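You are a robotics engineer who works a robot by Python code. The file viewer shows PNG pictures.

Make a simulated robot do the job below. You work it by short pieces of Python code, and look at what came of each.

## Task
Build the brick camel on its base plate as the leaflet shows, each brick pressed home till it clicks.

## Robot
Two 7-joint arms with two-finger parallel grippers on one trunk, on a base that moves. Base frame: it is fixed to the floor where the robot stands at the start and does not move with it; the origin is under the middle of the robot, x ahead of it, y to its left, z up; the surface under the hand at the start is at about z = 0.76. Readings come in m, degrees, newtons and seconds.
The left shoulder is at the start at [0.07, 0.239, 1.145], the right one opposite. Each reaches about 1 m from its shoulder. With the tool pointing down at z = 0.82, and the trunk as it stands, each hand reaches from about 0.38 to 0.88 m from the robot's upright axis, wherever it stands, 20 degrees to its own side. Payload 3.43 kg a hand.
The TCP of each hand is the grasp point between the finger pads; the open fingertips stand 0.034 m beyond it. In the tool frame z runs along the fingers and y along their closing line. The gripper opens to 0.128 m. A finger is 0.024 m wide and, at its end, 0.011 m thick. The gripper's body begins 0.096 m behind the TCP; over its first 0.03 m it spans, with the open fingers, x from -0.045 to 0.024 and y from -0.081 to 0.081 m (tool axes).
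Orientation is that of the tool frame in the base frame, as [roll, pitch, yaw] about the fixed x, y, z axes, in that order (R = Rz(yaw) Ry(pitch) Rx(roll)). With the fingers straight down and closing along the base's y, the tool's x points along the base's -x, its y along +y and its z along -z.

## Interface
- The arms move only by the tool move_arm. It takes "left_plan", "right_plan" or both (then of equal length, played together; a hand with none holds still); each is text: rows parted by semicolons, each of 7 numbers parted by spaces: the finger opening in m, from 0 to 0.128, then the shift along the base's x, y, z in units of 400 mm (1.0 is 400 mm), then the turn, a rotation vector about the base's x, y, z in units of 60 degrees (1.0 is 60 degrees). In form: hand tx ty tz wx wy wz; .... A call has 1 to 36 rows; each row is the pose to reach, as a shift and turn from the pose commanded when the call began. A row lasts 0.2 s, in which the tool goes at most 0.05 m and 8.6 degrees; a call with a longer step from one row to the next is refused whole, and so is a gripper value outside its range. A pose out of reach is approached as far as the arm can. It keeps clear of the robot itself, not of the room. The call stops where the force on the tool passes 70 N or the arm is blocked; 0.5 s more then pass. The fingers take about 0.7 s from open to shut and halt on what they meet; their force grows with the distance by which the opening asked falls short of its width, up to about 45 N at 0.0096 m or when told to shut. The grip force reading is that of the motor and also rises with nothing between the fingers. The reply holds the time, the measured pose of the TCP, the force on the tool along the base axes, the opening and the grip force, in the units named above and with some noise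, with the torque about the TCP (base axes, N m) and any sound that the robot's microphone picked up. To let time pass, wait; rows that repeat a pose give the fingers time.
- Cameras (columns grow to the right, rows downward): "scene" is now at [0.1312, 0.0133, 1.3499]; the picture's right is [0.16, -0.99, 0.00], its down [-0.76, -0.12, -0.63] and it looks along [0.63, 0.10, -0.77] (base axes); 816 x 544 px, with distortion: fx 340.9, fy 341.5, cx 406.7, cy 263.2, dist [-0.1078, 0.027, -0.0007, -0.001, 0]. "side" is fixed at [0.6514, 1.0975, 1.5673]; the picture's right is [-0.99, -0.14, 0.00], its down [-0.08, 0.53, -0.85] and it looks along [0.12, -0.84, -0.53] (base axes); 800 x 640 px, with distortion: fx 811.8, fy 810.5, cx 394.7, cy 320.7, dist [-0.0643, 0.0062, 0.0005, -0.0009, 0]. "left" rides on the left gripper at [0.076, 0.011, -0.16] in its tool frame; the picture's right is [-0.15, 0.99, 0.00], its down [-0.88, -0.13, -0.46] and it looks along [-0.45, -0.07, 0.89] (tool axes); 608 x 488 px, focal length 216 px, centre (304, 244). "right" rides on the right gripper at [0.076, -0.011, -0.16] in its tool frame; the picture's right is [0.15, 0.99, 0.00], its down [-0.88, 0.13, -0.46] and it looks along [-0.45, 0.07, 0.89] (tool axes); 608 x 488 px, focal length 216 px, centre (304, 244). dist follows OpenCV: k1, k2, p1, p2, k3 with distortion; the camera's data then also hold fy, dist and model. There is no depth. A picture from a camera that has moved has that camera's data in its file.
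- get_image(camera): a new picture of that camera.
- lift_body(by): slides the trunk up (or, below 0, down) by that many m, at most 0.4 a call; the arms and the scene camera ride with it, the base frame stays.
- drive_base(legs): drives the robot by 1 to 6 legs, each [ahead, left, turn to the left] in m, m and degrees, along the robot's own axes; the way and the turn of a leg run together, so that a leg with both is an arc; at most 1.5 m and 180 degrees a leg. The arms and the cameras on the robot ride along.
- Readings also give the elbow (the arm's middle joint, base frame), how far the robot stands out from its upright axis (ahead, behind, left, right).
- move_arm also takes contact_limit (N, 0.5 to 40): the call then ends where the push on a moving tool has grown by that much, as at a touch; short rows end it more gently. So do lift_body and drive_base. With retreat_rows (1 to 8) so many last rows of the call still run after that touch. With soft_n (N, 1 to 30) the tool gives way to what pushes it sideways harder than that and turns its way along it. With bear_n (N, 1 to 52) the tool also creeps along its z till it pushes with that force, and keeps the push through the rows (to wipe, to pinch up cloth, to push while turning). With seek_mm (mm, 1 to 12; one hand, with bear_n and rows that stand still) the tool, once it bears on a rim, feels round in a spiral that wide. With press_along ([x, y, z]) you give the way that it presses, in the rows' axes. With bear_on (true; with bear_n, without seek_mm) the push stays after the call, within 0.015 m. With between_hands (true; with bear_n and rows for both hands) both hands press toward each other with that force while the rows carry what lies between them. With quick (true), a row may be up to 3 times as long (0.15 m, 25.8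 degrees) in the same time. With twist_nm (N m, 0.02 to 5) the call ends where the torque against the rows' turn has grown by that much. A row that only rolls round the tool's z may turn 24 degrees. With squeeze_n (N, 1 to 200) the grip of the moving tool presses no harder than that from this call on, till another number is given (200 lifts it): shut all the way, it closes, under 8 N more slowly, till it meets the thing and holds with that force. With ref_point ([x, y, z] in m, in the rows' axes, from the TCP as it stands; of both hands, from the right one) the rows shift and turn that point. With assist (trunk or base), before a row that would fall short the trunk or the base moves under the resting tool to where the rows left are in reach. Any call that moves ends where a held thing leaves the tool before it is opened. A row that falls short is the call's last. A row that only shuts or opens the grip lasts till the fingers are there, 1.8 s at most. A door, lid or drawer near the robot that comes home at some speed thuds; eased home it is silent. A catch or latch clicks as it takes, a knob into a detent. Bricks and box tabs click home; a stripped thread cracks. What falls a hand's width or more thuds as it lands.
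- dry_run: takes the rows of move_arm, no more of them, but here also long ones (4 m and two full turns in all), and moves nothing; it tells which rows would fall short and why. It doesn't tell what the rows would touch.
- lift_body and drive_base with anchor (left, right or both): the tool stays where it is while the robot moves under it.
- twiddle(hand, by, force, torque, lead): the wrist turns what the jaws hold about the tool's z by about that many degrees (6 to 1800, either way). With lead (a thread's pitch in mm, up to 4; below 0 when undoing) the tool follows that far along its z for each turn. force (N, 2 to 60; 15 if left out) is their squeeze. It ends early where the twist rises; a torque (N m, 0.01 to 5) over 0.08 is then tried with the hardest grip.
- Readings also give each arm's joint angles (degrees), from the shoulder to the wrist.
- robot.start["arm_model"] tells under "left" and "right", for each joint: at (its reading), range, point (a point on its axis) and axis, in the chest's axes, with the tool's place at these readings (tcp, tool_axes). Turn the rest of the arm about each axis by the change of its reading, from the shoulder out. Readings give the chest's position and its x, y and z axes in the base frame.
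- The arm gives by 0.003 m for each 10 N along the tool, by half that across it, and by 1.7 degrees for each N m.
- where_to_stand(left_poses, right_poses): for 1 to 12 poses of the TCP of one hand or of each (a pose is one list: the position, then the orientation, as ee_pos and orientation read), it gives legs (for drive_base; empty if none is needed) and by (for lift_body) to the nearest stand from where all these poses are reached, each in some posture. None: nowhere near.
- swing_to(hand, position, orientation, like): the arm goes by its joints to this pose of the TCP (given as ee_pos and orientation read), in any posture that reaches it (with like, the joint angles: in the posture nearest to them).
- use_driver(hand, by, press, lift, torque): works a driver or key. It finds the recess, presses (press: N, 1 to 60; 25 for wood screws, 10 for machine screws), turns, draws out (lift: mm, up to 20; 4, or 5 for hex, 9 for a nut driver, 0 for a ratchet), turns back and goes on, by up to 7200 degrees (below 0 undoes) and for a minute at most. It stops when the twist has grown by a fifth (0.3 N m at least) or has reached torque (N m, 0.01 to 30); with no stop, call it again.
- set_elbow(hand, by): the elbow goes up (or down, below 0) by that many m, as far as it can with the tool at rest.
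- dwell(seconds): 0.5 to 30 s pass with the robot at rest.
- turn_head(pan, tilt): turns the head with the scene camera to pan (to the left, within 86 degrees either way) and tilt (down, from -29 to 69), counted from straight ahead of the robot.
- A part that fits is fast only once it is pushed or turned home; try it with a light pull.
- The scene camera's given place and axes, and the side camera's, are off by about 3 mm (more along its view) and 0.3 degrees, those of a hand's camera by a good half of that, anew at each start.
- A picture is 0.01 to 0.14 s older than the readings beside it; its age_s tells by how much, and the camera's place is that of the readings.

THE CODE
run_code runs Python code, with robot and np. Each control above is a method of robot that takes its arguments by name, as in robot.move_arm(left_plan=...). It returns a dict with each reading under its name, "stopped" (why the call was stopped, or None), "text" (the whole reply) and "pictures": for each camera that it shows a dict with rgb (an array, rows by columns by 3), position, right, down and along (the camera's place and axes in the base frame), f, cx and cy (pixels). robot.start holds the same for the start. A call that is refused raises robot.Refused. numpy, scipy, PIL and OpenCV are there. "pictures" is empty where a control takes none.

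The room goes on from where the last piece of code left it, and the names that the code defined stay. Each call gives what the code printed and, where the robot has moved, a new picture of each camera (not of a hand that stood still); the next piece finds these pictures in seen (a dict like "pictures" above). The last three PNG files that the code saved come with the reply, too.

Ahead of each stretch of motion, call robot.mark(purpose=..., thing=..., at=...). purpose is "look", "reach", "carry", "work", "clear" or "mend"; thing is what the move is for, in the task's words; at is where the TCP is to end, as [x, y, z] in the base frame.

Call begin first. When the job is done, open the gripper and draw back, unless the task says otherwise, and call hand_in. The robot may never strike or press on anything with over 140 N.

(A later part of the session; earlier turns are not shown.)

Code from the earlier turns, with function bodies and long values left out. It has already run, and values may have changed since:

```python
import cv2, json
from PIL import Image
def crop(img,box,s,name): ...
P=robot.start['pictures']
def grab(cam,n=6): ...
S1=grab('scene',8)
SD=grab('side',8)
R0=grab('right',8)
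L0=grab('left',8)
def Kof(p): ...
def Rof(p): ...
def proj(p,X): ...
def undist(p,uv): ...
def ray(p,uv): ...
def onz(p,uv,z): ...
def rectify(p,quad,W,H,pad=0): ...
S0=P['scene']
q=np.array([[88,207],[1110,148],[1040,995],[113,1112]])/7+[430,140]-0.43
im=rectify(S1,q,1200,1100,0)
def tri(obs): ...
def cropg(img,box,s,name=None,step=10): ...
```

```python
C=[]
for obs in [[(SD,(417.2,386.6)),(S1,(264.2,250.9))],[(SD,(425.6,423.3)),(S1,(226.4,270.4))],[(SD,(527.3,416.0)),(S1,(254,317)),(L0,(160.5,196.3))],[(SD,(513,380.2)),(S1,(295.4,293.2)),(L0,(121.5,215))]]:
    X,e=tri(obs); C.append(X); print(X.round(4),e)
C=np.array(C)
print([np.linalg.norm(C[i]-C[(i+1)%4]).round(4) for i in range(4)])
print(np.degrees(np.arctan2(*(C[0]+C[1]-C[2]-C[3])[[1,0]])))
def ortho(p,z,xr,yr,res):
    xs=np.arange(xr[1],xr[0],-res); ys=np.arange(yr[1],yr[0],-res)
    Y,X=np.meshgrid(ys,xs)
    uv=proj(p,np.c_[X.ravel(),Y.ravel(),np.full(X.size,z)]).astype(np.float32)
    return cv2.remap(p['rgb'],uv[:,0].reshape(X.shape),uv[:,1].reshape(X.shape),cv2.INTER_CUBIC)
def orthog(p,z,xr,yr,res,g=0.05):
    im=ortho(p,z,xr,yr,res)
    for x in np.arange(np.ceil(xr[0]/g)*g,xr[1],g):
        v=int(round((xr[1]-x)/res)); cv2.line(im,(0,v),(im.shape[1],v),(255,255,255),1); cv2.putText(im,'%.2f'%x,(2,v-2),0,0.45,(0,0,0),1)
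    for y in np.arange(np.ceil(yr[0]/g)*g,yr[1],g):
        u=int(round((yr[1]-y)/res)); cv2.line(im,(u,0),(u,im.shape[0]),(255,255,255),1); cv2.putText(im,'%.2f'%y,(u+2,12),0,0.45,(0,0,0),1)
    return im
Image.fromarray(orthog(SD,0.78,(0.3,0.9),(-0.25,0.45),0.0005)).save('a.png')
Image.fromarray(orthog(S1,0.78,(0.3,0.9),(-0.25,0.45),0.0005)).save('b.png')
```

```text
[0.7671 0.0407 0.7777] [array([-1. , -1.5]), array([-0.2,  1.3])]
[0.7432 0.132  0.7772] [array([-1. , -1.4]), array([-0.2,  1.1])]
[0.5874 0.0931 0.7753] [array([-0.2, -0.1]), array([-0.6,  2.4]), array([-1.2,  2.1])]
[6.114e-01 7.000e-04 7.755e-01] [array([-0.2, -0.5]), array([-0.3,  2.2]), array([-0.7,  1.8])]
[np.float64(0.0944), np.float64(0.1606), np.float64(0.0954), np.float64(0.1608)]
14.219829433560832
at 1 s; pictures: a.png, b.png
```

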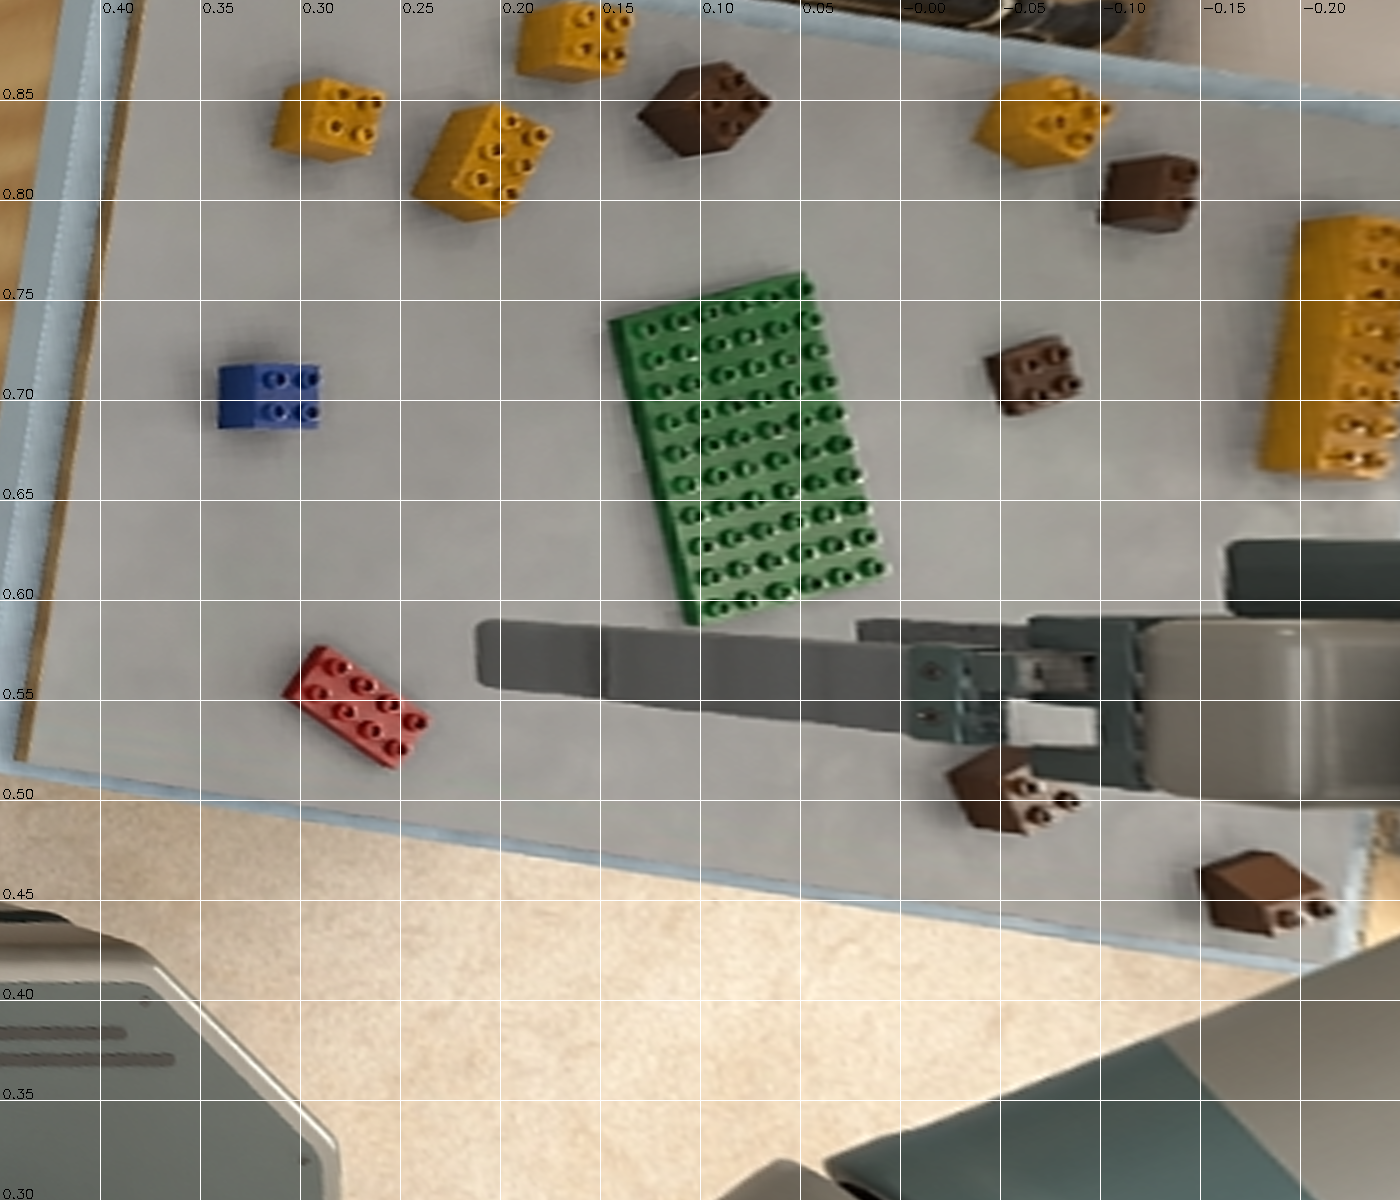

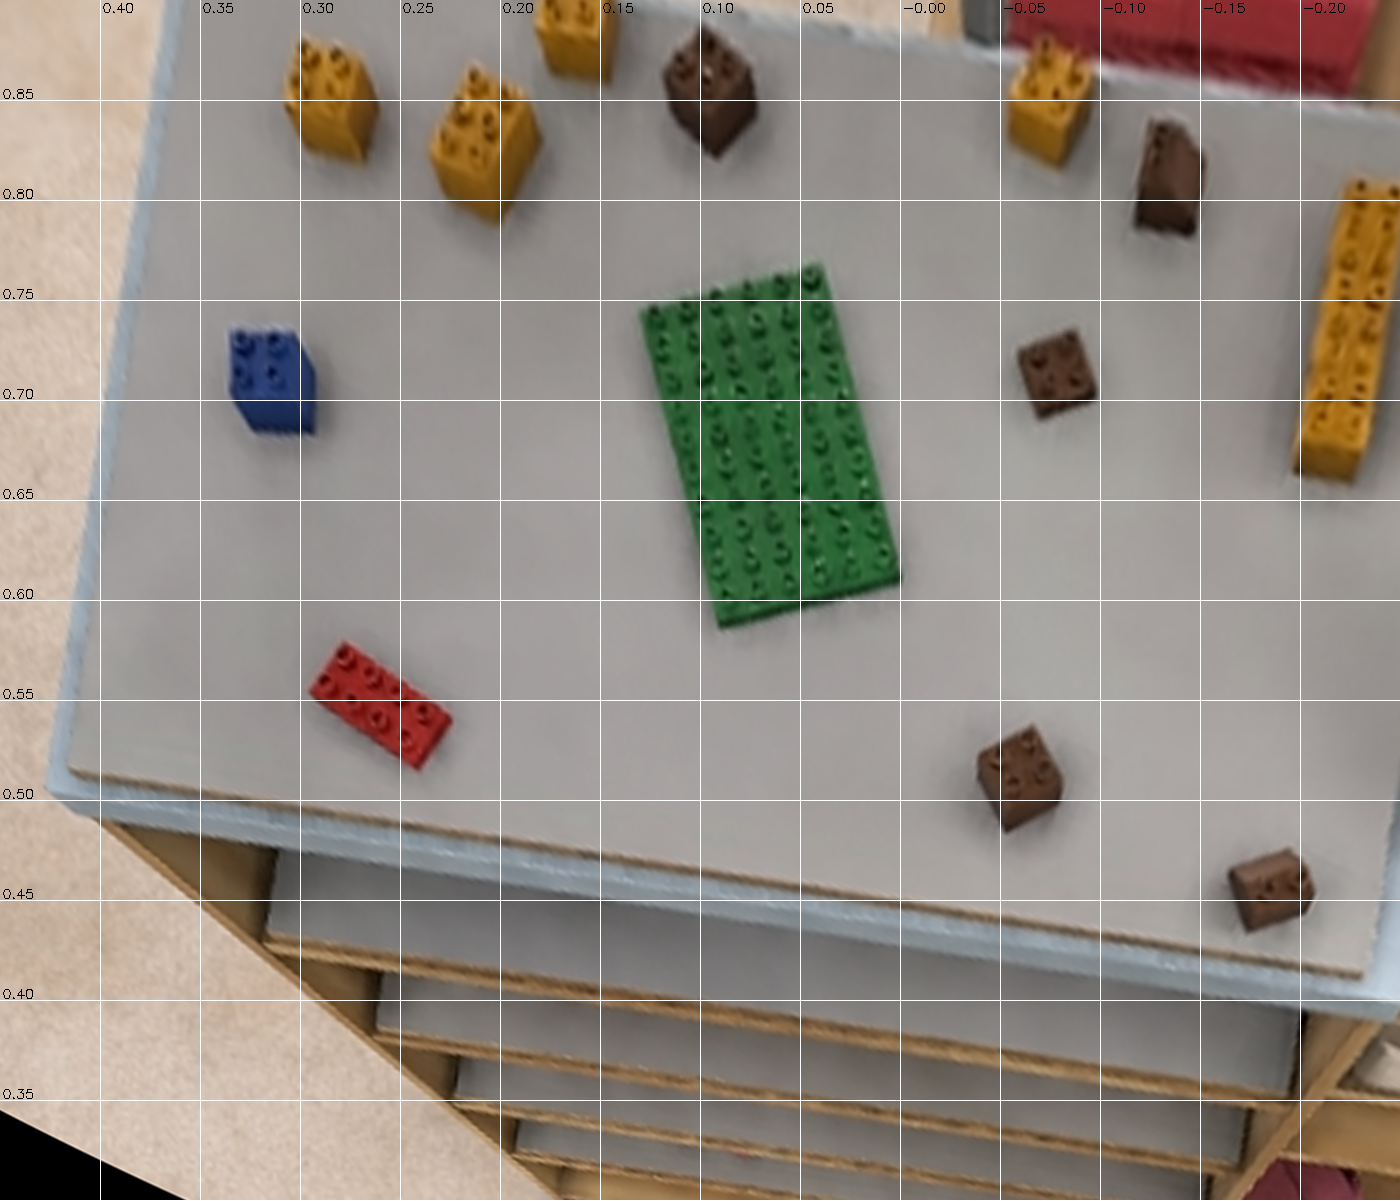

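```python
src=r'''
import numpy as np, cv2
from scipy.spatial.transform import Rotation as Rot
from scipy.ndimage import map_coordinates, gaussian_filter
from scipy.spatial import ConvexHull
DIM=dict(H=0.0192,HP=0.0064,SR=0.0048,SH=0.004,GAP=0.0002,LIP=0.004,HB=0.0064)
PITCH=0.016
def geom(o,D=DIM):
    nx,ny,kind=o['nx'],o['ny'],o['kind']
    h={'brick':D['H'],'slope':D['H'],'plate':D['HP'],'base':D['HB']}[kind]
    a=nx*PITCH/2-D['GAP']/2; b=ny*PITCH/2-D['GAP']/2
    if kind=='slope': prof=[(-a,0),(a,0),(a,D['LIP']),(0,h),(-a,h)]
    else: prof=[(-a,0),(a,0),(a,h),(-a,h)]
    n=len(prof)
    V=np.array([(x,-b,z) for x,z in prof]+[(x,b,z) for x,z in prof])
    N=[];d=[]
    for i in range(n):
        p,q=np.array(prof[i]),np.array(prof[(i+1)%n]); t=q-p; nn=np.array([t[1],0,-t[0]])/np.linalg.norm(t)
        N.append(nn); d.append(nn[0]*p[0]+nn[2]*p[1])
    N+= [np.array([0,-1.,0]),np.array([0,1.,0])]; d+=[b,b]
    E=[]
    for i in range(n):
        E.append((i,(i+1)%n,i,n)); E.append((n+i,n+(i+1)%n,i,n+1)); E.append((i,n+i,(i-1)%n,i))
    S=[((i-(nx-1)/2)*PITCH,(j-(ny-1)/2)*PITCH) for i in range(nx) for j in range(ny) if not(kind=='slope' and i==1)]
    return dict(V=V,N=np.array(N),d=np.array(d),E=E,S=np.array(S),h=h)
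def pose(o):
    if 'R' in o: return o['R'],np.array(o['p'],float)
    return Rot.from_euler('z',o['yaw'],degrees=True).as_matrix(),np.array(o['p'],float)
def hit_convex(O,Dv,N,d,tmax=1.0):
    den=Dv@N.T; num=d[None,:]-(O@N.T)
    with np.errstate(divide='ignore',invalid='ignore'): t=num/den
    t0=np.where(den<0,t,-1e9).max(1); t1=np.where(den>0,t,1e9).min(1)
    return (t0<t1)&(t1>0)&(t0<tmax)
def hit_studs(O,Dv,S,h,r,sh):
    with np.errstate(divide='ignore',invalid='ignore'):
        ta=(h-O[:,2])/Dv[:,2]; tb=(h+sh-O[:,2])/Dv[:,2]
    lo=np.maximum(np.minimum(ta,tb),0); hi=np.minimum(np.maximum(ta,tb),1)
    ok=lo<hi
    w=S[None,:,:]-O[:,None,:2]; dd=(Dv[:,:2]**2).sum(1)+1e-12
    t=np.clip((w*Dv[:,None,:2]).sum(2)/dd[:,None],lo[:,None],hi[:,None])
    dist=np.linalg.norm(w-t[:,:,None]*Dv[:,None,:2],axis=2)
    return ok&(dist.min(1)<r)
def occluded(X,cam,objs,selfname,extra=(),mg=0.0008):
    occ=np.zeros(len(X),bool)
    for name,o in objs.items():
        R,t=pose(o); g=geom(o)
        O=(X-t)@R; Dv=(cam-X)@R
        if name!=selfname: occ|=hit_convex(O,Dv,g['N'],g['d']-0.0003)
        occ|=hit_studs(O,Dv,g['S'],g['h'],DIM['SR']+mg,DIM['SH']+mg) if name==selfname else hit_studs(O,Dv,g['S'],g['h'],DIM['SR']+mg,DIM['SH'])
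    for N,d in extra:
        occ|=hit_convex(X,cam-X,N,d)
    return occ
'''
open('bm.py','w').write(src); exec(src)
ZT=0.770
def mk(nx,ny,kind,x,y,yaw,col): return dict(nx=nx,ny=ny,kind=kind,p=[x,y,ZT],yaw=yaw,col=col)
OB=dict(
 base=mk(10,6,'base',0.677,0.0665,14.2,'green'),
 br1=mk(2,2,'brick',0.507,-0.055,27,'brown'),
 br2=mk(2,2,'brick',0.848,0.093,42,'brown'),
 oA=mk(2,2,'brick',0.843,0.286,-16,'orange'),
 oB=mk(2,2,'brick',0.880,0.163,-10,'orange'),
 oC=mk(2,2,'brick',0.842,-0.073,-32,'orange'),
 head=mk(3,2,'brick',0.821,0.208,-33,'orange'),
 blue=mk(2,2,'brick',0.703,0.312,0,'blue'),
 red=mk(4,2,'plate',0.549,0.261,56,'red'),
 body=mk(8,2,'brick',0.730,-0.220,-9,'orange'),
 slA=mk(2,2,'slope',0.804,-0.133,-98,'brown'),
 slB=mk(2,2,'slope',0.456,-0.183,18,'brown'),
 cap=mk(2,2,'plate',0.715,-0.076,21,'brown'))
def edge_samples(o,cam,step):
    g=geom(o); R,t=pose(o); c=(cam-t)@R
    front=(g['N']@c-g['d'])>0
    out=[]
    for k,(i,j,f1,f2) in enumerate(g['E']):
        if not(front[f1] or front[f2]): continue
        L=np.linalg.norm(g['V'][i]-g['V'][j]); n=int(L/step)
        if n<3: continue
        for s in (np.arange(1,n))/n: out.append((i,j,s,front[f1]!=front[f2]))
    return np.array(out,float)
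def sample_pts(o,sm,D=None):
    g=geom(o,D or DIM); R,t=pose(o); i=sm[:,0].astype(int); j=sm[:,1].astype(int); s=sm[:,2:3]
    A=g['V'][i]; B=g['V'][j]
    return (A*(1-s)+B*s)@R.T+t, (B-A)@R.T
def overlay(p,objs,box,s,names=None,studs=True,extra=()):
    x0,y0,x1,y1=box
    c=cv2.resize(p['rgb'][y0:y1,x0:x1],None,fx=s,fy=s,interpolation=cv2.INTER_CUBIC)
    for n,o in objs.items():
        if names and n not in names: continue
        sm=edge_samples(o,p['position'],0.001); X,_=sample_pts(o,sm)
        X=X[~occluded(X,p['position'],objs,n,extra,mg=0)]
        if studs:
            g=geom(o); R,t=pose(o); a=np.linspace(0,2*np.pi,14,endpoint=False)
            Y=np.array([(sx+DIM['SR']*np.cos(b),sy+DIM['SR']*np.sin(b),g['h']+DIM['SH']) for sx,sy in g['S'] for b in a])@R.T+t
            oth={k:v for k,v in objs.items() if k!=n}
            Y=Y[~occluded(Y,p['position'],oth,n,extra,mg=0)]
            X=np.r_[X,Y]
        if len(X)==0: continue
        for u,v in (proj(p,X)-[x0,y0]+0.5)*s-0.5:
            if 0<=u<c.shape[1]-1 and 0<=v<c.shape[0]-1: cv2.circle(c,(int(round(u)),int(round(v))),1 if s>5 else 0,(0,255,255),-1)
    return c
def sv(im,name): Image.fromarray(im).save(name)
sv(overlay(SD,OB,(310,280,630,535),5),'a.png')
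sv(overlay(S1,OB,(120,195,430,390),5),'b.png')
```

```text
at 1 s; pictures: a.png, b.png
```

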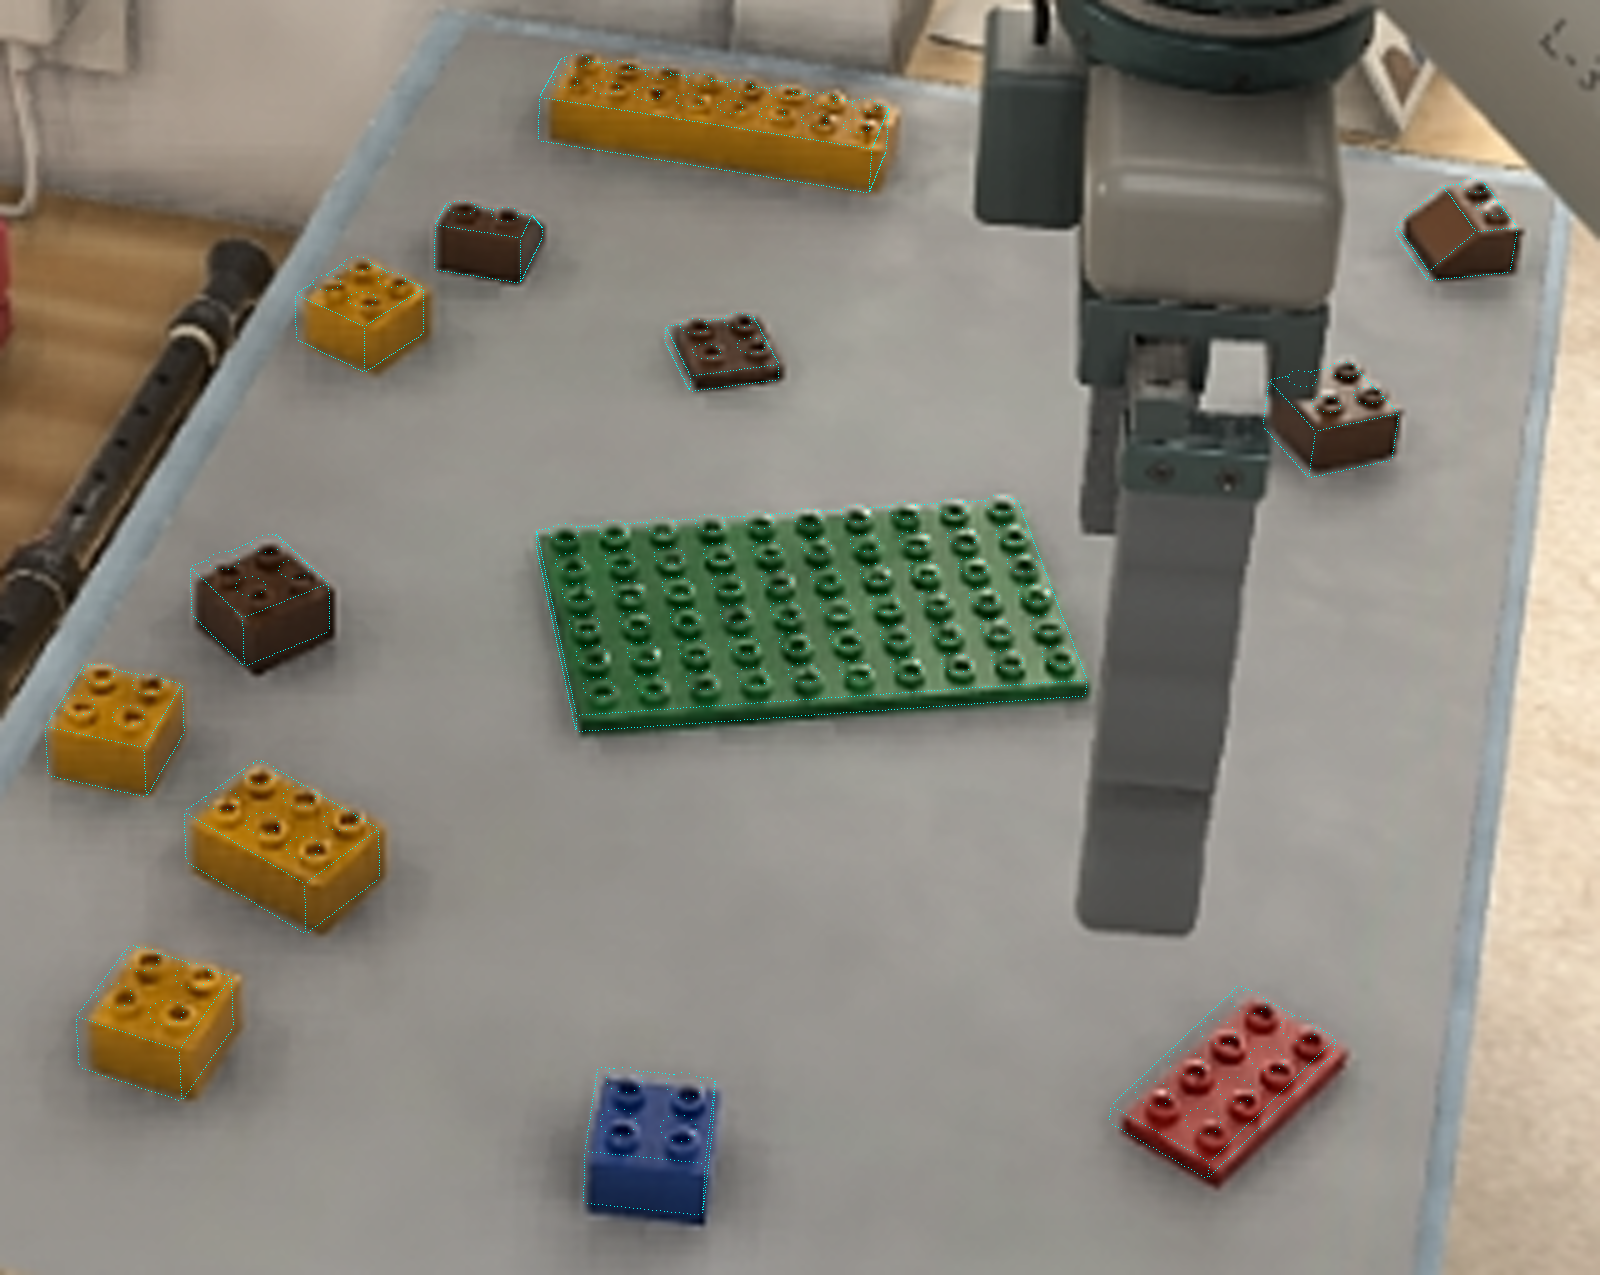

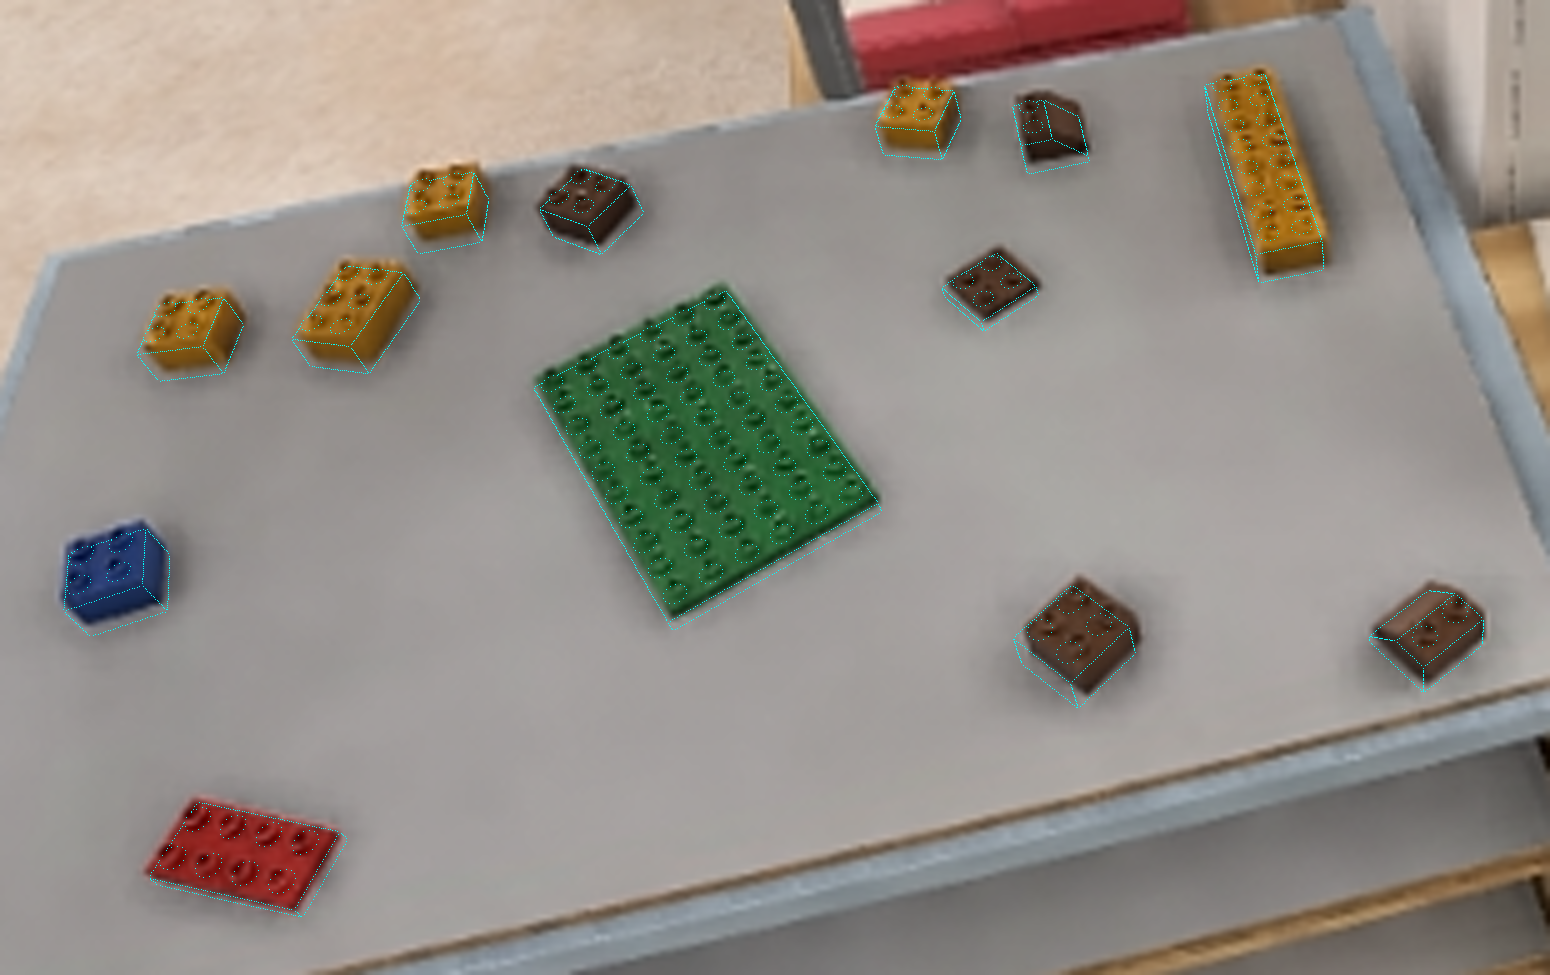

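```python
src2=r'''
from scipy.optimize import least_squares
def toolpose(r,hand):
    return Rot.from_euler('xyz',r[hand+'_orientation'],degrees=True).as_matrix(),np.array(r[hand+'_ee_pos'],float)
def hullNd(V):
    e=ConvexHull(V).equations; return e[:,:3],-e[:,3]
def grip_hulls(R,t,op,mg=0.0015,inner=None):
    out=[]; inn=mg if inner is None else inner
    for s in (-1,1):
        V=[(x*(w+mg),s*y,z) for x in(-1,1) for (w,y,z) in [(0.012,op/2-inn,0.034+mg),(0.012,op/2+0.011+mg,0.034+mg),(0.015,op/2-inn,-0.096),(0.015,op/2+0.026+mg,-0.096)]]
        out.append(hullNd(np.array(V)@R.T+t))
    V=[(x,y,z) for x in(-0.045,0.026) for y in(-0.085,0.085) for z in(-0.094,-0.2)]
    out.append(hullNd(np.array(V)@R.T+t))
    return out
def corr(p,c):
    # c: 3 mm shift (camera axes), 3 deg rotation
    q=dict(p); R=Rof(p)
    q['position']=p['position']+(np.array(c[:3])*1e-3)@R
    R2=Rot.from_rotvec(np.radians(c[3:6])).as_matrix()@R
    q['right'],q['down'],q['along']=R2; q['_R']=R2
    return q
_Rof=Rof
def Rof(p):
    if '_R' in p: return p['_R']
    M=np.array([p['right'],p['down'],p['along']],float)
    U,_,Vt=np.linalg.svd(M); return U@Vt
def snap(cams,n=4):
    out={}
    for cam in cams:
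        rs=[robot.get_image(camera=cam) for _ in range(n)]
        ps=[r['pictures'][cam] for r in rs]
        p=dict(ps[-1]); p['rgb']=np.mean([q['rgb'].astype(np.float32) for q in ps],0).round().astype(np.uint8)
        for k in('position','right','down','along'): p[k]=np.mean([q[k] for q in ps],0)
        p['_R']=Rof(p); p['cam']=cam; p['tool']={}
        for h in('left','right'):
            if h+'_ee_pos' in rs[0]:
                Rm=Rot.from_matrix([toolpose(r,h)[0] for r in rs]).mean().as_matrix()
                p['tool'][h]=(Rm,np.mean([r[h+'_ee_pos'] for r in rs],0),np.mean([r[h+'_opening'] for r in rs]))
        out[cam]=p
    return out
def feat(p):
    if '_F' not in p:
        f=p['rgb'].astype(np.float32)
        p['_F']=np.stack([gaussian_filter(f[...,i],0.5) for i in range(3)])
    return p['_F']
def measure(p,pc,objs,name,rng,extra,thr=9,silonly=False):
    o=objs[name]; dist=np.linalg.norm(pose(o)[1]-pc['position'])
    if (pose(o)[1]-pc['position'])@Rof(pc)[2]<0.05: return None
    sm=edge_samples(o,pc['position'],max(1.3*dist/pc['f'],0.0015))
    if len(sm)==0: return None
    if silonly: sm=sm[sm[:,3]>0]
    X,T=sample_pts(o,sm); uv=proj(pc,X)
    Hh,Ww=p['rgb'].shape[:2]
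    ok=(uv[:,0]>6)&(uv[:,0]<Ww-7)&(uv[:,1]>6)&(uv[:,1]<Hh-7)
    if ok.sum()==0: return None
    sm,X,T,uv=sm[ok],X[ok],T[ok],uv[ok]
    ok=~occluded(X,pc['position'],objs,name,extra,mg=0.8*dist/pc['f'])
    if ok.sum()==0: return None
    sm,X,T,uv=sm[ok],X[ok],T[ok],uv[ok]
    t=proj(pc,X+1e-4*T/np.linalg.norm(T,axis=1)[:,None])-uv; t/=np.linalg.norm(t,axis=1)[:,None]+1e-12
    n=np.c_[-t[:,1],t[:,0]]
    ss=np.arange(-rng-0.75,rng+0.76,0.25); F=feat(p)
    prof=0
    for k in(-0.7,0,0.7):
        q=uv[:,None,:]+ss[None,:,None]*n[:,None,:]+k*t[:,None,:]
        prof=prof+np.stack([map_coordinates(F[i],[q[...,1],q[...,0]],order=1) for i in range(3)],-1)/3
    g=np.linalg.norm(prof[:,4:]-prof[:,:-4],axis=2); s2=ss[2:-2]
    gw=g*np.exp(-0.5*(s2/(rng*1.2))**2)
    pk=(g[:,1:-1]>=g[:,:-2])&(g[:,1:-1]>=g[:,2:])
    k=np.argmax(np.where(pk,gw[:,1:-1],0),1)+1; a=np.arange(len(k))
    gm=g[a,k]; 
    w=np.clip(g-0.6*gm[:,None],0,None)*(np.abs(s2[None,:]-s2[k][:,None])<=1.01)
    off=(w*s2).sum(1)/(w.sum(1)+1e-9)
    ok=(gm>thr)&pk[a,k-1]
    if ok.sum()==0: return None
    wt=np.clip(gm/40,0.2,1)*np.where(sm[:,3]>0,1,0.6)
    return dict(sm=sm[ok],q=(uv+off[:,None]*n)[ok],n=n[ok],w=wt[ok])
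class Fit:
    # val: dict key->array ; sig: key->prior sigma array (0 = fixed) ; views: list of dict(p, objs=fn(val)->objs, use=[names], extra=[])
    def __init__(s,val,sig,views,mu=None):
        s.val=val; s.sig={k:np.array(v,float)*np.ones(len(val[k])) for k,v in sig.items()}; s.views=views
        s.mu={k:np.array(val[k],float).copy() for k in sig}; s.mu.update(mu or {})
        s.idx=[(k,i) for k in s.sig for i in range(len(val[k])) if s.sig[k][i]>0]
    def cam(s,v,val):
        pc=corr(v['p'],val['cam_'+v['p']['cam']])
        if v.get('jit'): pc=corr(pc,val[v['jit']])
        return pc
    def resid(s,v,val,M):
        pc=s.cam(v,val); objs=v['objs'](val); D=dimsof(val)
        X=np.concatenate([sample_pts(objs[n],m['sm'],D)[0] for n,m in M.items()])
        q=np.concatenate([m['q'] for m in M.values()]); nn=np.concatenate([m['n'] for m in M.values()])
        return ((proj(pc,X)-q)*nn).sum(1)
    def run(s,rngs=(3,2,1.5,1.2),px=0.5,verbose=True):
        val=s.val
        for rng in rngs:
            DIM.update(dimsof(val)); Ms=[]
            for v in s.views:
                pc=s.cam(v,val); objs=v['objs'](val); M={}
                for n in (v.get('use') or objs):
                    m=measure(v['p'],pc,objs,n,rng,v.get('extra',()))
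                    if m is not None: M[n]=m
                Ms.append(M)
            Js=[];rs=[];ws=[]
            for v,M in zip(s.views,Ms):
                if not M: continue
                r0=s.resid(v,val,M); J=np.zeros((len(r0),len(s.idx)))
                tv=Track(val); s.resid(v,tv,M)
                for j,(k,i) in enumerate(s.idx):
                    if k not in tv.used: continue
                    v2=dict(val); v2[k]=np.array(val[k],float); v2[k][i]+=0.01
                    J[:,j]=(s.resid(v,v2,M)-r0)/0.01
                Js.append(J); rs.append(r0); ws.append(np.concatenate([m['w'] for m in M.values()])*v.get('w',1)); v['r']=r0; v['M']=M
            J=np.concatenate(Js); r=np.concatenate(rs); w0=np.concatenate(ws)
            pr=np.array([1/s.sig[k][i] for k,i in s.idx]); x0=np.array([val[k][i]-s.mu[k][i] for k,i in s.idx])
            dx=np.zeros(len(s.idx))
            for it in range(8):
                e=r+J@dx; c=max(0.35,rng*0.3) if it>1 else rng
                w=w0**2/(1+(e/c)**2)/px**2
                A=(J*w[:,None]).T@J+np.diag(pr**2); dx=-np.linalg.solve(A,(J*w[:,None]).T@r+pr**2*x0)
            for d,(k,i) in zip(dx,s.idx):
                val[k]=np.array(val[k],float); val[k][i]+=d
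        s.sd={}; Cv=np.sqrt(np.diag(np.linalg.inv(A)))
        for c,(k,i) in zip(Cv,s.idx): s.sd.setdefault(k,np.zeros(len(val[k])))[i]=c
        DIM.update(dimsof(val))
        if verbose:
            print('n',len(r),'med',np.median(np.abs(r+J@dx)).round(3),[ (v['p']['cam'],len(v.get('r',[])),float(np.median(np.abs(v['r'])).round(2)) if 'r' in v else None) for v in s.views])
        return s
    def show(s,keys=None):
        for k in (keys or s.sd): print(k,np.round(s.val[k],2),'+-',np.round(s.sd.get(k,0),2))
class Track(dict):
    def __init__(s,d): super().__init__(d); s.used=set()
    def __getitem__(s,k): s.used.add(k); return super().__getitem__(k)
def dimsof(val):
    d=val['dims']; D=dict(DIM); D.update(H=d[0]*1e-3,HP=d[1]*1e-3,HB=d[2]*1e-3,GAP=d[3]*1e-3,LIP=d[4]*1e-3); return D
'''
open('bm2.py','w').write(src2); exec(src2)
np.set_printoptions(suppress=True,linewidth=160)
VAL={'dims':np.array([19.2,6.4,6.4,0.2,4.0]),'zt':np.array([770.])}
for c in('scene','side','left','right'): VAL['cam_'+c]=np.zeros(6)
for n,o in OB.items(): VAL[n]=np.array([o['p'][0]*1e3,o['p'][1]*1e3,o['yaw']])
def loose(val,n):
    o=dict(OB[n]); v=val[n]; o['p']=[v[0]*1e-3,v[1]*1e-3,val['zt'][0]*1e-3]; o['yaw']=v[2]; return o
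def all0(val): return {n:loose(val,n) for n in OB}
st=robot.start
ex0=grip_hulls(*toolpose(st,'left'),0.128,0.004)+grip_hulls(*toolpose(st,'right'),0.128,0.004)
S0=dict(P['scene']); 
for p,c in((S0,'scene'),(S1,'scene'),(SD,'side'),(L0,'left'),(R0,'right')): p['cam']=c
V0=[dict(p=p,objs=all0,extra=ex0) for p in (S0,S1,SD,L0,R0)]
VAL['j0']=np.zeros(6); V0[0]['jit']='j0'
sig={n:[10,10,10] for n in OB}; sig.update(zt=[10],cam_scene=[3,3,4,.3,.3,.3],cam_side=[3,3,4,.3,.3,.3],cam_left=[1.7,1.7,2,.17,.17,.17],cam_right=[1.7,1.7,2,.17,.17,.17],j0=[.5,.5,.5,.05,.05,.05])
import time; t0=time.time()
F=Fit(VAL,sig,V0); F.run((4,3,3,2)); 
sig['dims']=[1,1,2,0.3,2]; mu=F.mu
F=Fit(VAL,sig,V0,mu); F.run((2,1.5,1.2,1.2)); F.show(); print(time.time()-t0)
O=all0(VAL)
sv(overlay(F.cam(V0[2],VAL),O,(310,280,630,535),5),'a.png')
sv(overlay(F.cam(V0[3],VAL),O,(20,135,310,320),5,extra=ex0),'b.png')
sv(overlay(F.cam(V0[4],VAL),O,(220,115,480,305),5,extra=ex0),'c.png')
```

```text
n 4069 med 0.17 [('scene', 906, 0.18), ('scene', 848, 0.17), ('side', 1367, 0.15), ('left', 478, 0.22), ('right', 470, 0.21)]
n 3889 med 0.126 [('scene', 842, 0.13), ('scene', 807, 0.1), ('side', 1308, 0.12), ('left', 474, 0.14), ('right', 458, 0.17)]
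base [674.66  66.9   14.43] +- [0.94 0.98 0.11]
br1 [504.09 -58.37  27.75] +- [0.92 0.89 0.59]
br2 [843.85  95.63  46.95] +- [1.05 1.15 0.94]
oA [838.71 284.03 -14.23] +- [1.05 1.14 0.72]
oB [877.44 161.42  -8.77] +- [1.07 1.18 0.81]
oC [836.87 -73.05 -29.19] +- [1.1  1.18 1.18]
head [817.24 207.66 -27.09] +- [1.02 1.11 0.53]
blue [700.75 313.71  -1.14] +- [0.97 1.03 0.44]
red [545.03 263.5   55.19] +- [0.9  0.91 0.23]
body [ 723.82 -222.02   -9.6 ] +- [1.09 1.13 0.17]
slA [ 801.02 -133.67 -100.19] +- [1.1  1.16 0.76]
slB [ 452.21 -183.51   17.94] +- [0.96 0.94 0.64]
cap [711.06 -77.27  19.75] +- [1.02 1.05 0.81]
zt [768.15] +- [1.35]
cam_scene [1.88 2.25 0.82 0.35 0.09 0.07] +- [0.88 1.23 1.19 0.06 0.07 0.06]
cam_side [ 0.6   2.06  4.18 -0.06 -0.06 -0.09] +- [1.66 1.43 1.6  0.04 0.07 0.05]
cam_left [-2.05  1.2   1.02 -0.16 -0.08  0.12] +- [0.98 1.05 1.25 0.08 0.07 0.07]
cam_right [ 1.57  2.   -1.39  0.14 -0.07 -0.05] +- [1.03 1.21 1.2  0.12 0.09 0.08]
j0 [-0.02 -0.11  0.16 -0.02 -0.01 -0.02] +- [0.44 0.43 0.42 0.03 0.04 0.03]
dims [18.67  5.76  5.95  0.69  6.81] +- [0.13 0.21 0.17 0.08 0.36]
9.071806192398071
at 1 s; pictures: a.png, b.png, c.png
```

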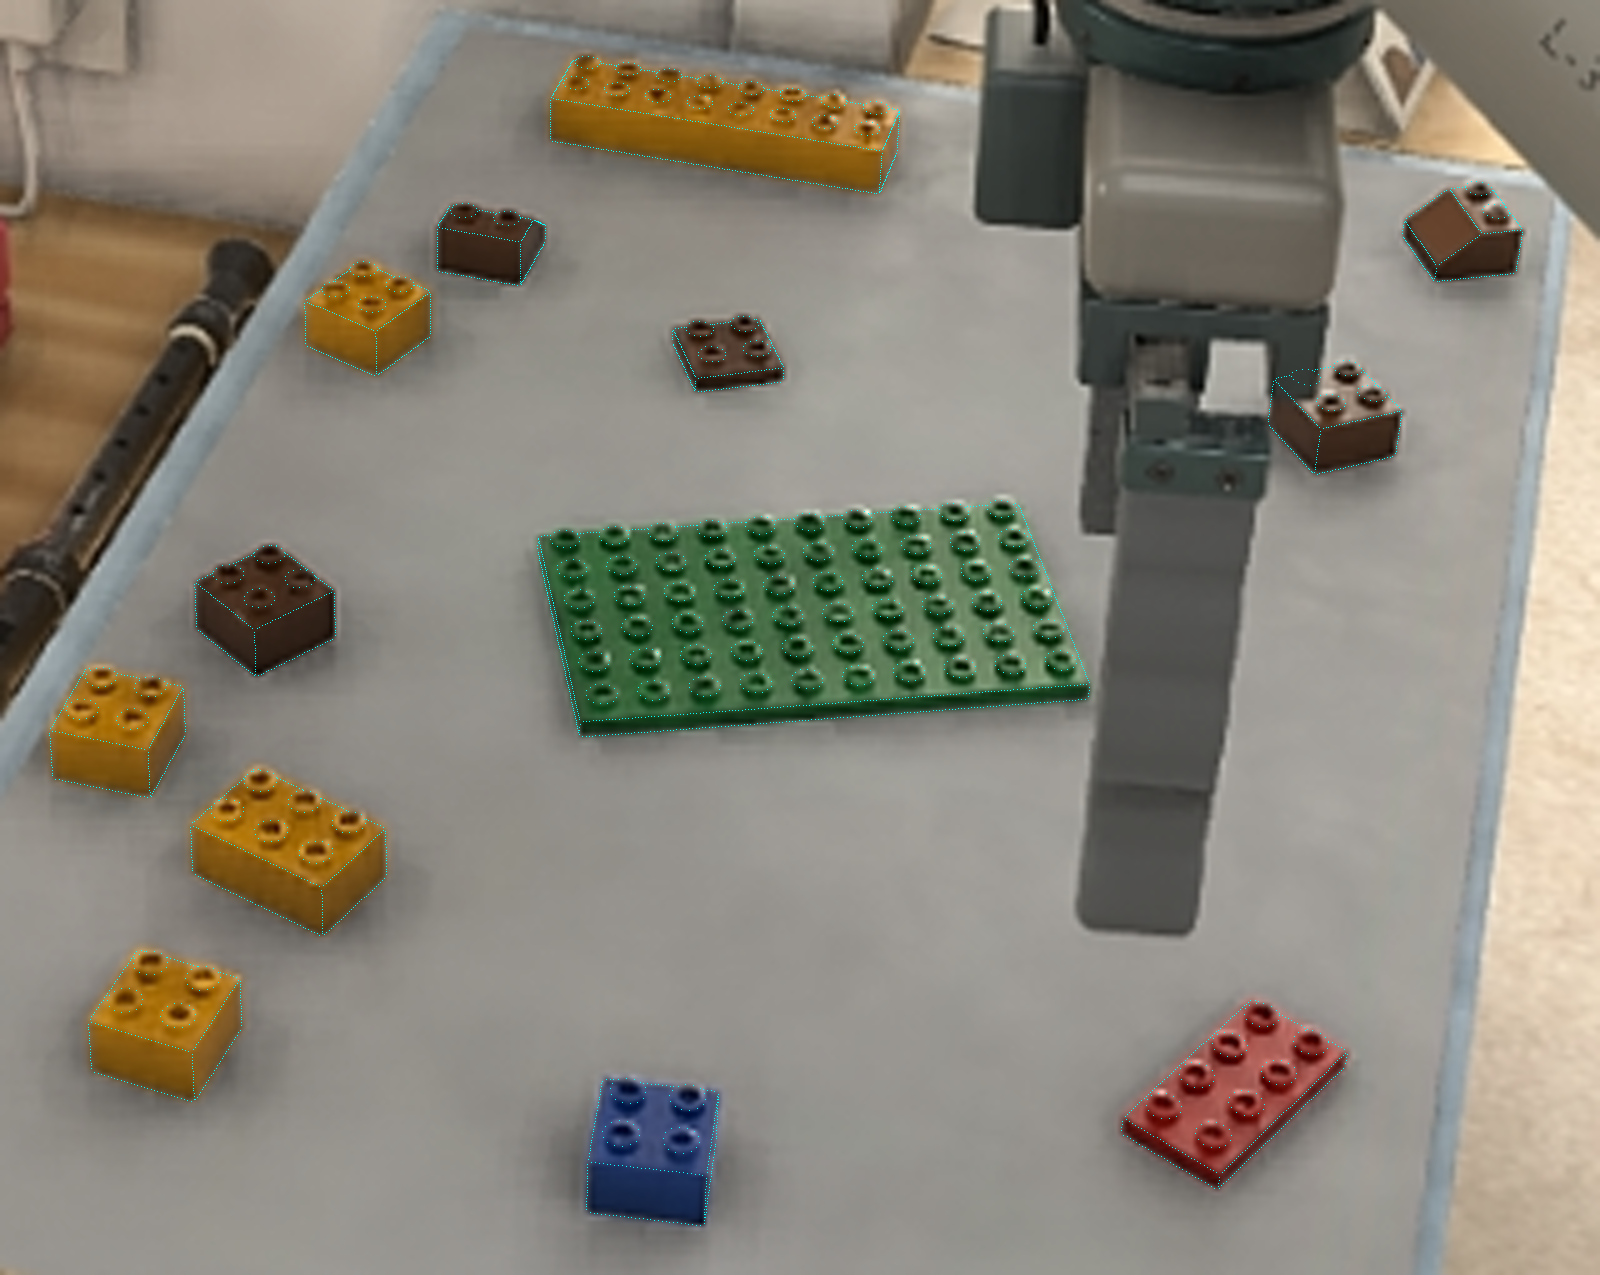

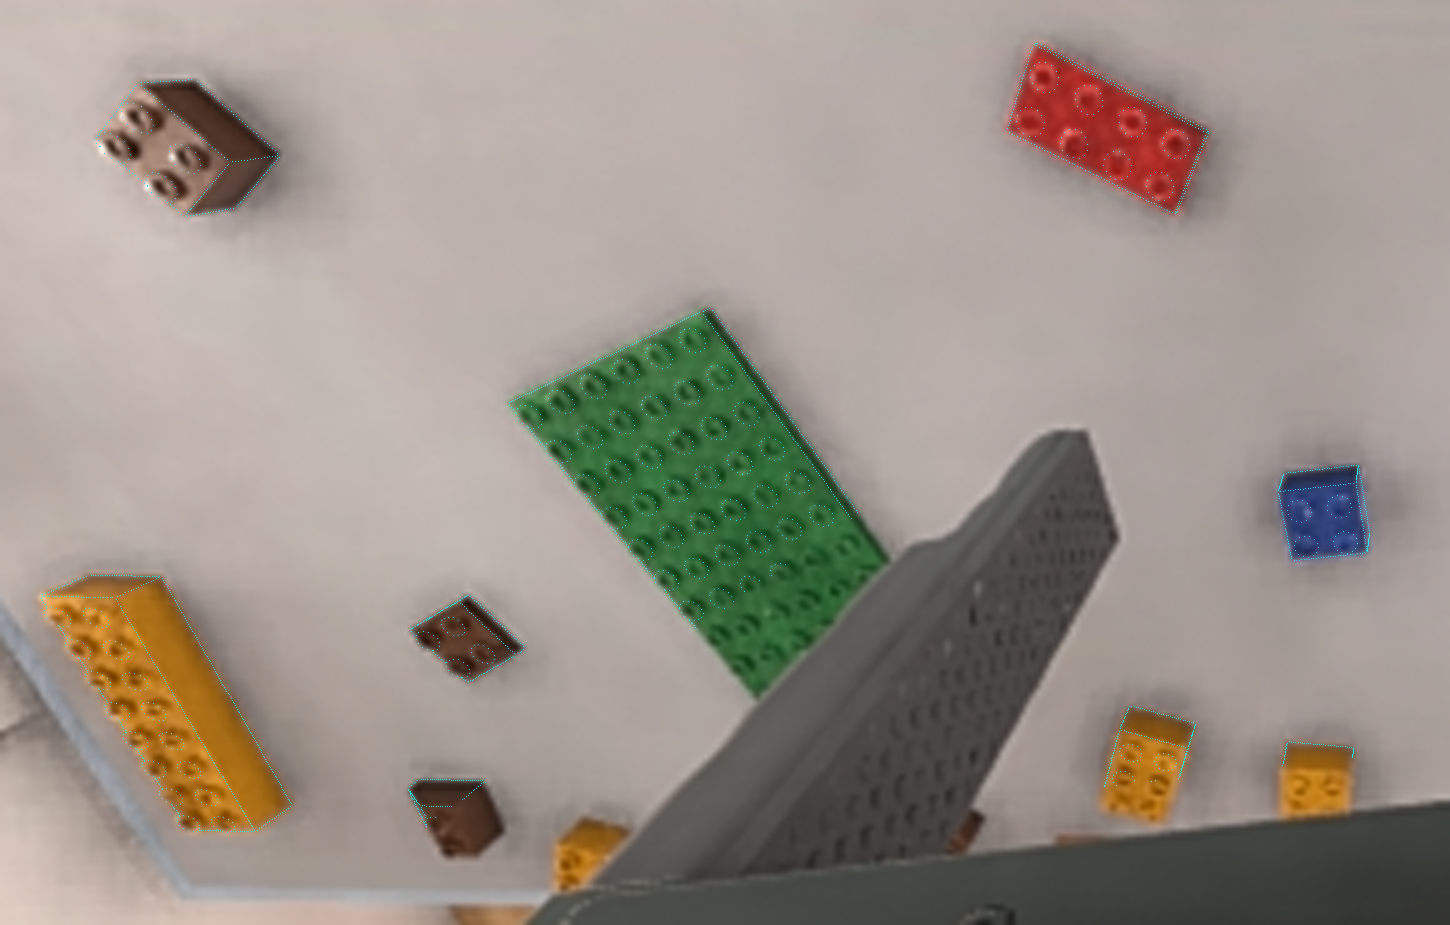

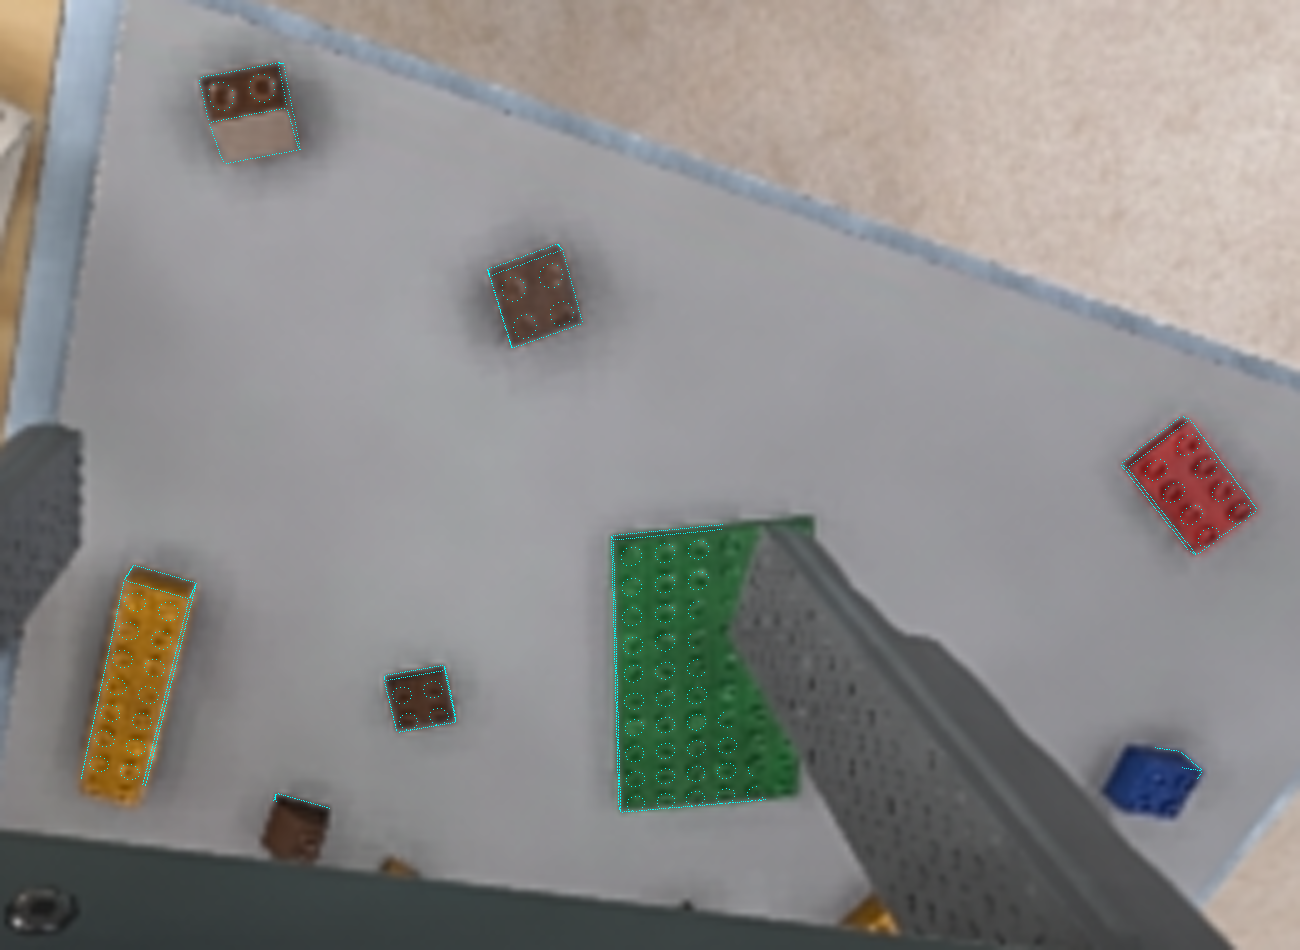

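```python
cS1=corr(S1,VAL['cam_scene']); cS0=corr(S0,VAL['cam_scene']); cSD=corr(SD,VAL['cam_side']); cR0=corr(R0,VAL['cam_right'])
print('leaflet top-left',tri([(cS1,(436.3,152.3)),(cR0,(126,260.3)),(cS0,(655,187))]))
print('leaflet bot-left',tri([(cS1,(442,302)),(cR0,(225,137.5)),(cS0,(582,338.5))]))
print('table corners',onz(cS1,[(393,196),(450,335),(69,422),(130,245)],0.764).round(3))
print('side table',onz(cSD,[(403,283),(623,315),(583,620),(244,538)],0.764).round(3))
# door frame edge: vertical line, intersect bearings
def bear(p,uv):
    d=ray(p,[uv])[0]; return p['position'][:2],d[:2]/np.linalg.norm(d[:2])
def inter(a,b):
    t=np.linalg.solve(np.c_[a[1],-b[1]],b[0]-a[0]); return a[0]+t[0]*a[1]
print('door edge',inter(bear(cS1,(497,60)),bear(cSD,(516,60))), 'frame', inter(bear(cS1,(419,60)),bear(cSD,(464,60))))
def Rdown(yaw): return Rot.from_euler('z',yaw,degrees=True).as_matrix()@np.diag([-1.,1,-1])
def row(op,dp,rv): return ' '.join('%.5f'%x for x in [op,*(np.array(dp)/0.4),*(np.array(rv)/60)])
def dry(hand,pts,r=st):
    R0_,t0=toolpose(r,hand)
    rows=[row(0.06,np.array(p[:3])-t0,Rot.from_matrix(Rdown(p[3])@R0_.T).as_rotvec(degrees=True)) for p in pts]
    return robot.dry_run(**{hand+'_plan':';'.join(rows)})
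for h,n,yaw in [('right','br1',27.7),('left','br2',47),('left','br2',-43),('left','oA',-14),('left','oB',-9),('right','oC',-29),('right','oC',61),('left','head',-27),('left','blue',-1),('left','red',55),('right','body',-9.6),('right','slA',80),('right','slB',18),('right','cap',20)]:
    x,y=VAL[n][:2]*1e-3
    d=dry(h,[(x,y,0.90,yaw),(x,y,0.808,yaw),(x,y,0.90,yaw),(0.70,0.07,0.92,14.4),(0.70,0.07,0.82,14.4)])
    print(h,n,yaw,d['text'])
```

```text
leaflet top-left (array([ 0.60908003, -0.3179024 ,  1.02374038]), [array([-0.4,  0.3]), array([0.7, 0.1]), array([ 1. , -0.1])])
leaflet bot-left (array([ 0.46618804, -0.27534769,  0.76438836]), [array([ 0.2, -0.3]), array([0.2, 0.1]), array([-0.1,  0.1])])
table corners [[ 0.838 -0.324  0.764]
 [ 0.391 -0.251  0.764]
 [ 0.507  0.437  0.764]
 [ 0.95   0.368  0.764]]
side table [[ 0.834 -0.315  0.764]
 [ 0.406 -0.251  0.764]
 [ 0.518  0.457  0.764]
 [ 0.95   0.387  0.764]]
door edge [ 0.6410315  -0.44771758] frame [ 0.73167761 -0.34086396]
right br1 27.7 every row is in reach
left br2 47 left hand would fall short: row 1, 2, 3 (row 1: the arm is stretched; short by 0.025 m and 3.0 degrees; another posture of the arm reaches the last pose; with assist the robot looks for a place from which the rows are in reach)
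left br2 -43 left hand would fall short: row 1, 2, 3 (row 1: the arm is stretched; short by 0.024 m and 3.0 degrees; another posture of the arm reaches the last pose; with assist the robot looks for a place from which the rows are in reach)
left oA -14 left hand would fall short: row 2 (row 2: the arm is stretched; short by 0.069 m and 0.0 degrees; another posture of the arm reaches the last pose; with assist the robot looks for a place from which the rows are in reach)
left oB -9 left hand would fall short: row 1, 2, 3, 4 (row 1: the arm is stretched; short by 0.054 m and 1.0 degrees; another posture of the arm reaches the last pose; with assist the robot looks for a place from which the rows are in reach)
right oC -29 right hand would fall short: row 1, 2, 3 (row 1: the arm is stretched; short by 0.017 m and 1.0 degrees; another posture of the arm reaches the last pose; with assist the robot looks for a place from which the rows are in reach)
right oC 61 right hand would fall short: row 1, 2, 3, 4 (row 1: joint 7 at its end (1 is at the shoulder); short by 0.119 m and 19.0 degrees; another posture of the arm reaches the last pose; with assist the robot looks for a place from which the rows are in reach)
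left head -27 every row is in reach
left blue -1 every row is in reach
left red 55 every row is in reach
right body -9.6 every row is in reach
right slA 80 right hand would fall short: row 1, 2, 3, 4 (row 1: joint 7 at its end (1 is at the shoulder); short by 0.138 m and 31.0 degrees; another posture of the arm reaches the last pose; with assist the robot looks for a place from which the rows are in reach)
right slB 18 every row is in reach
right cap 20 every row is in reach
at 1 s; pictures: scene, side
```

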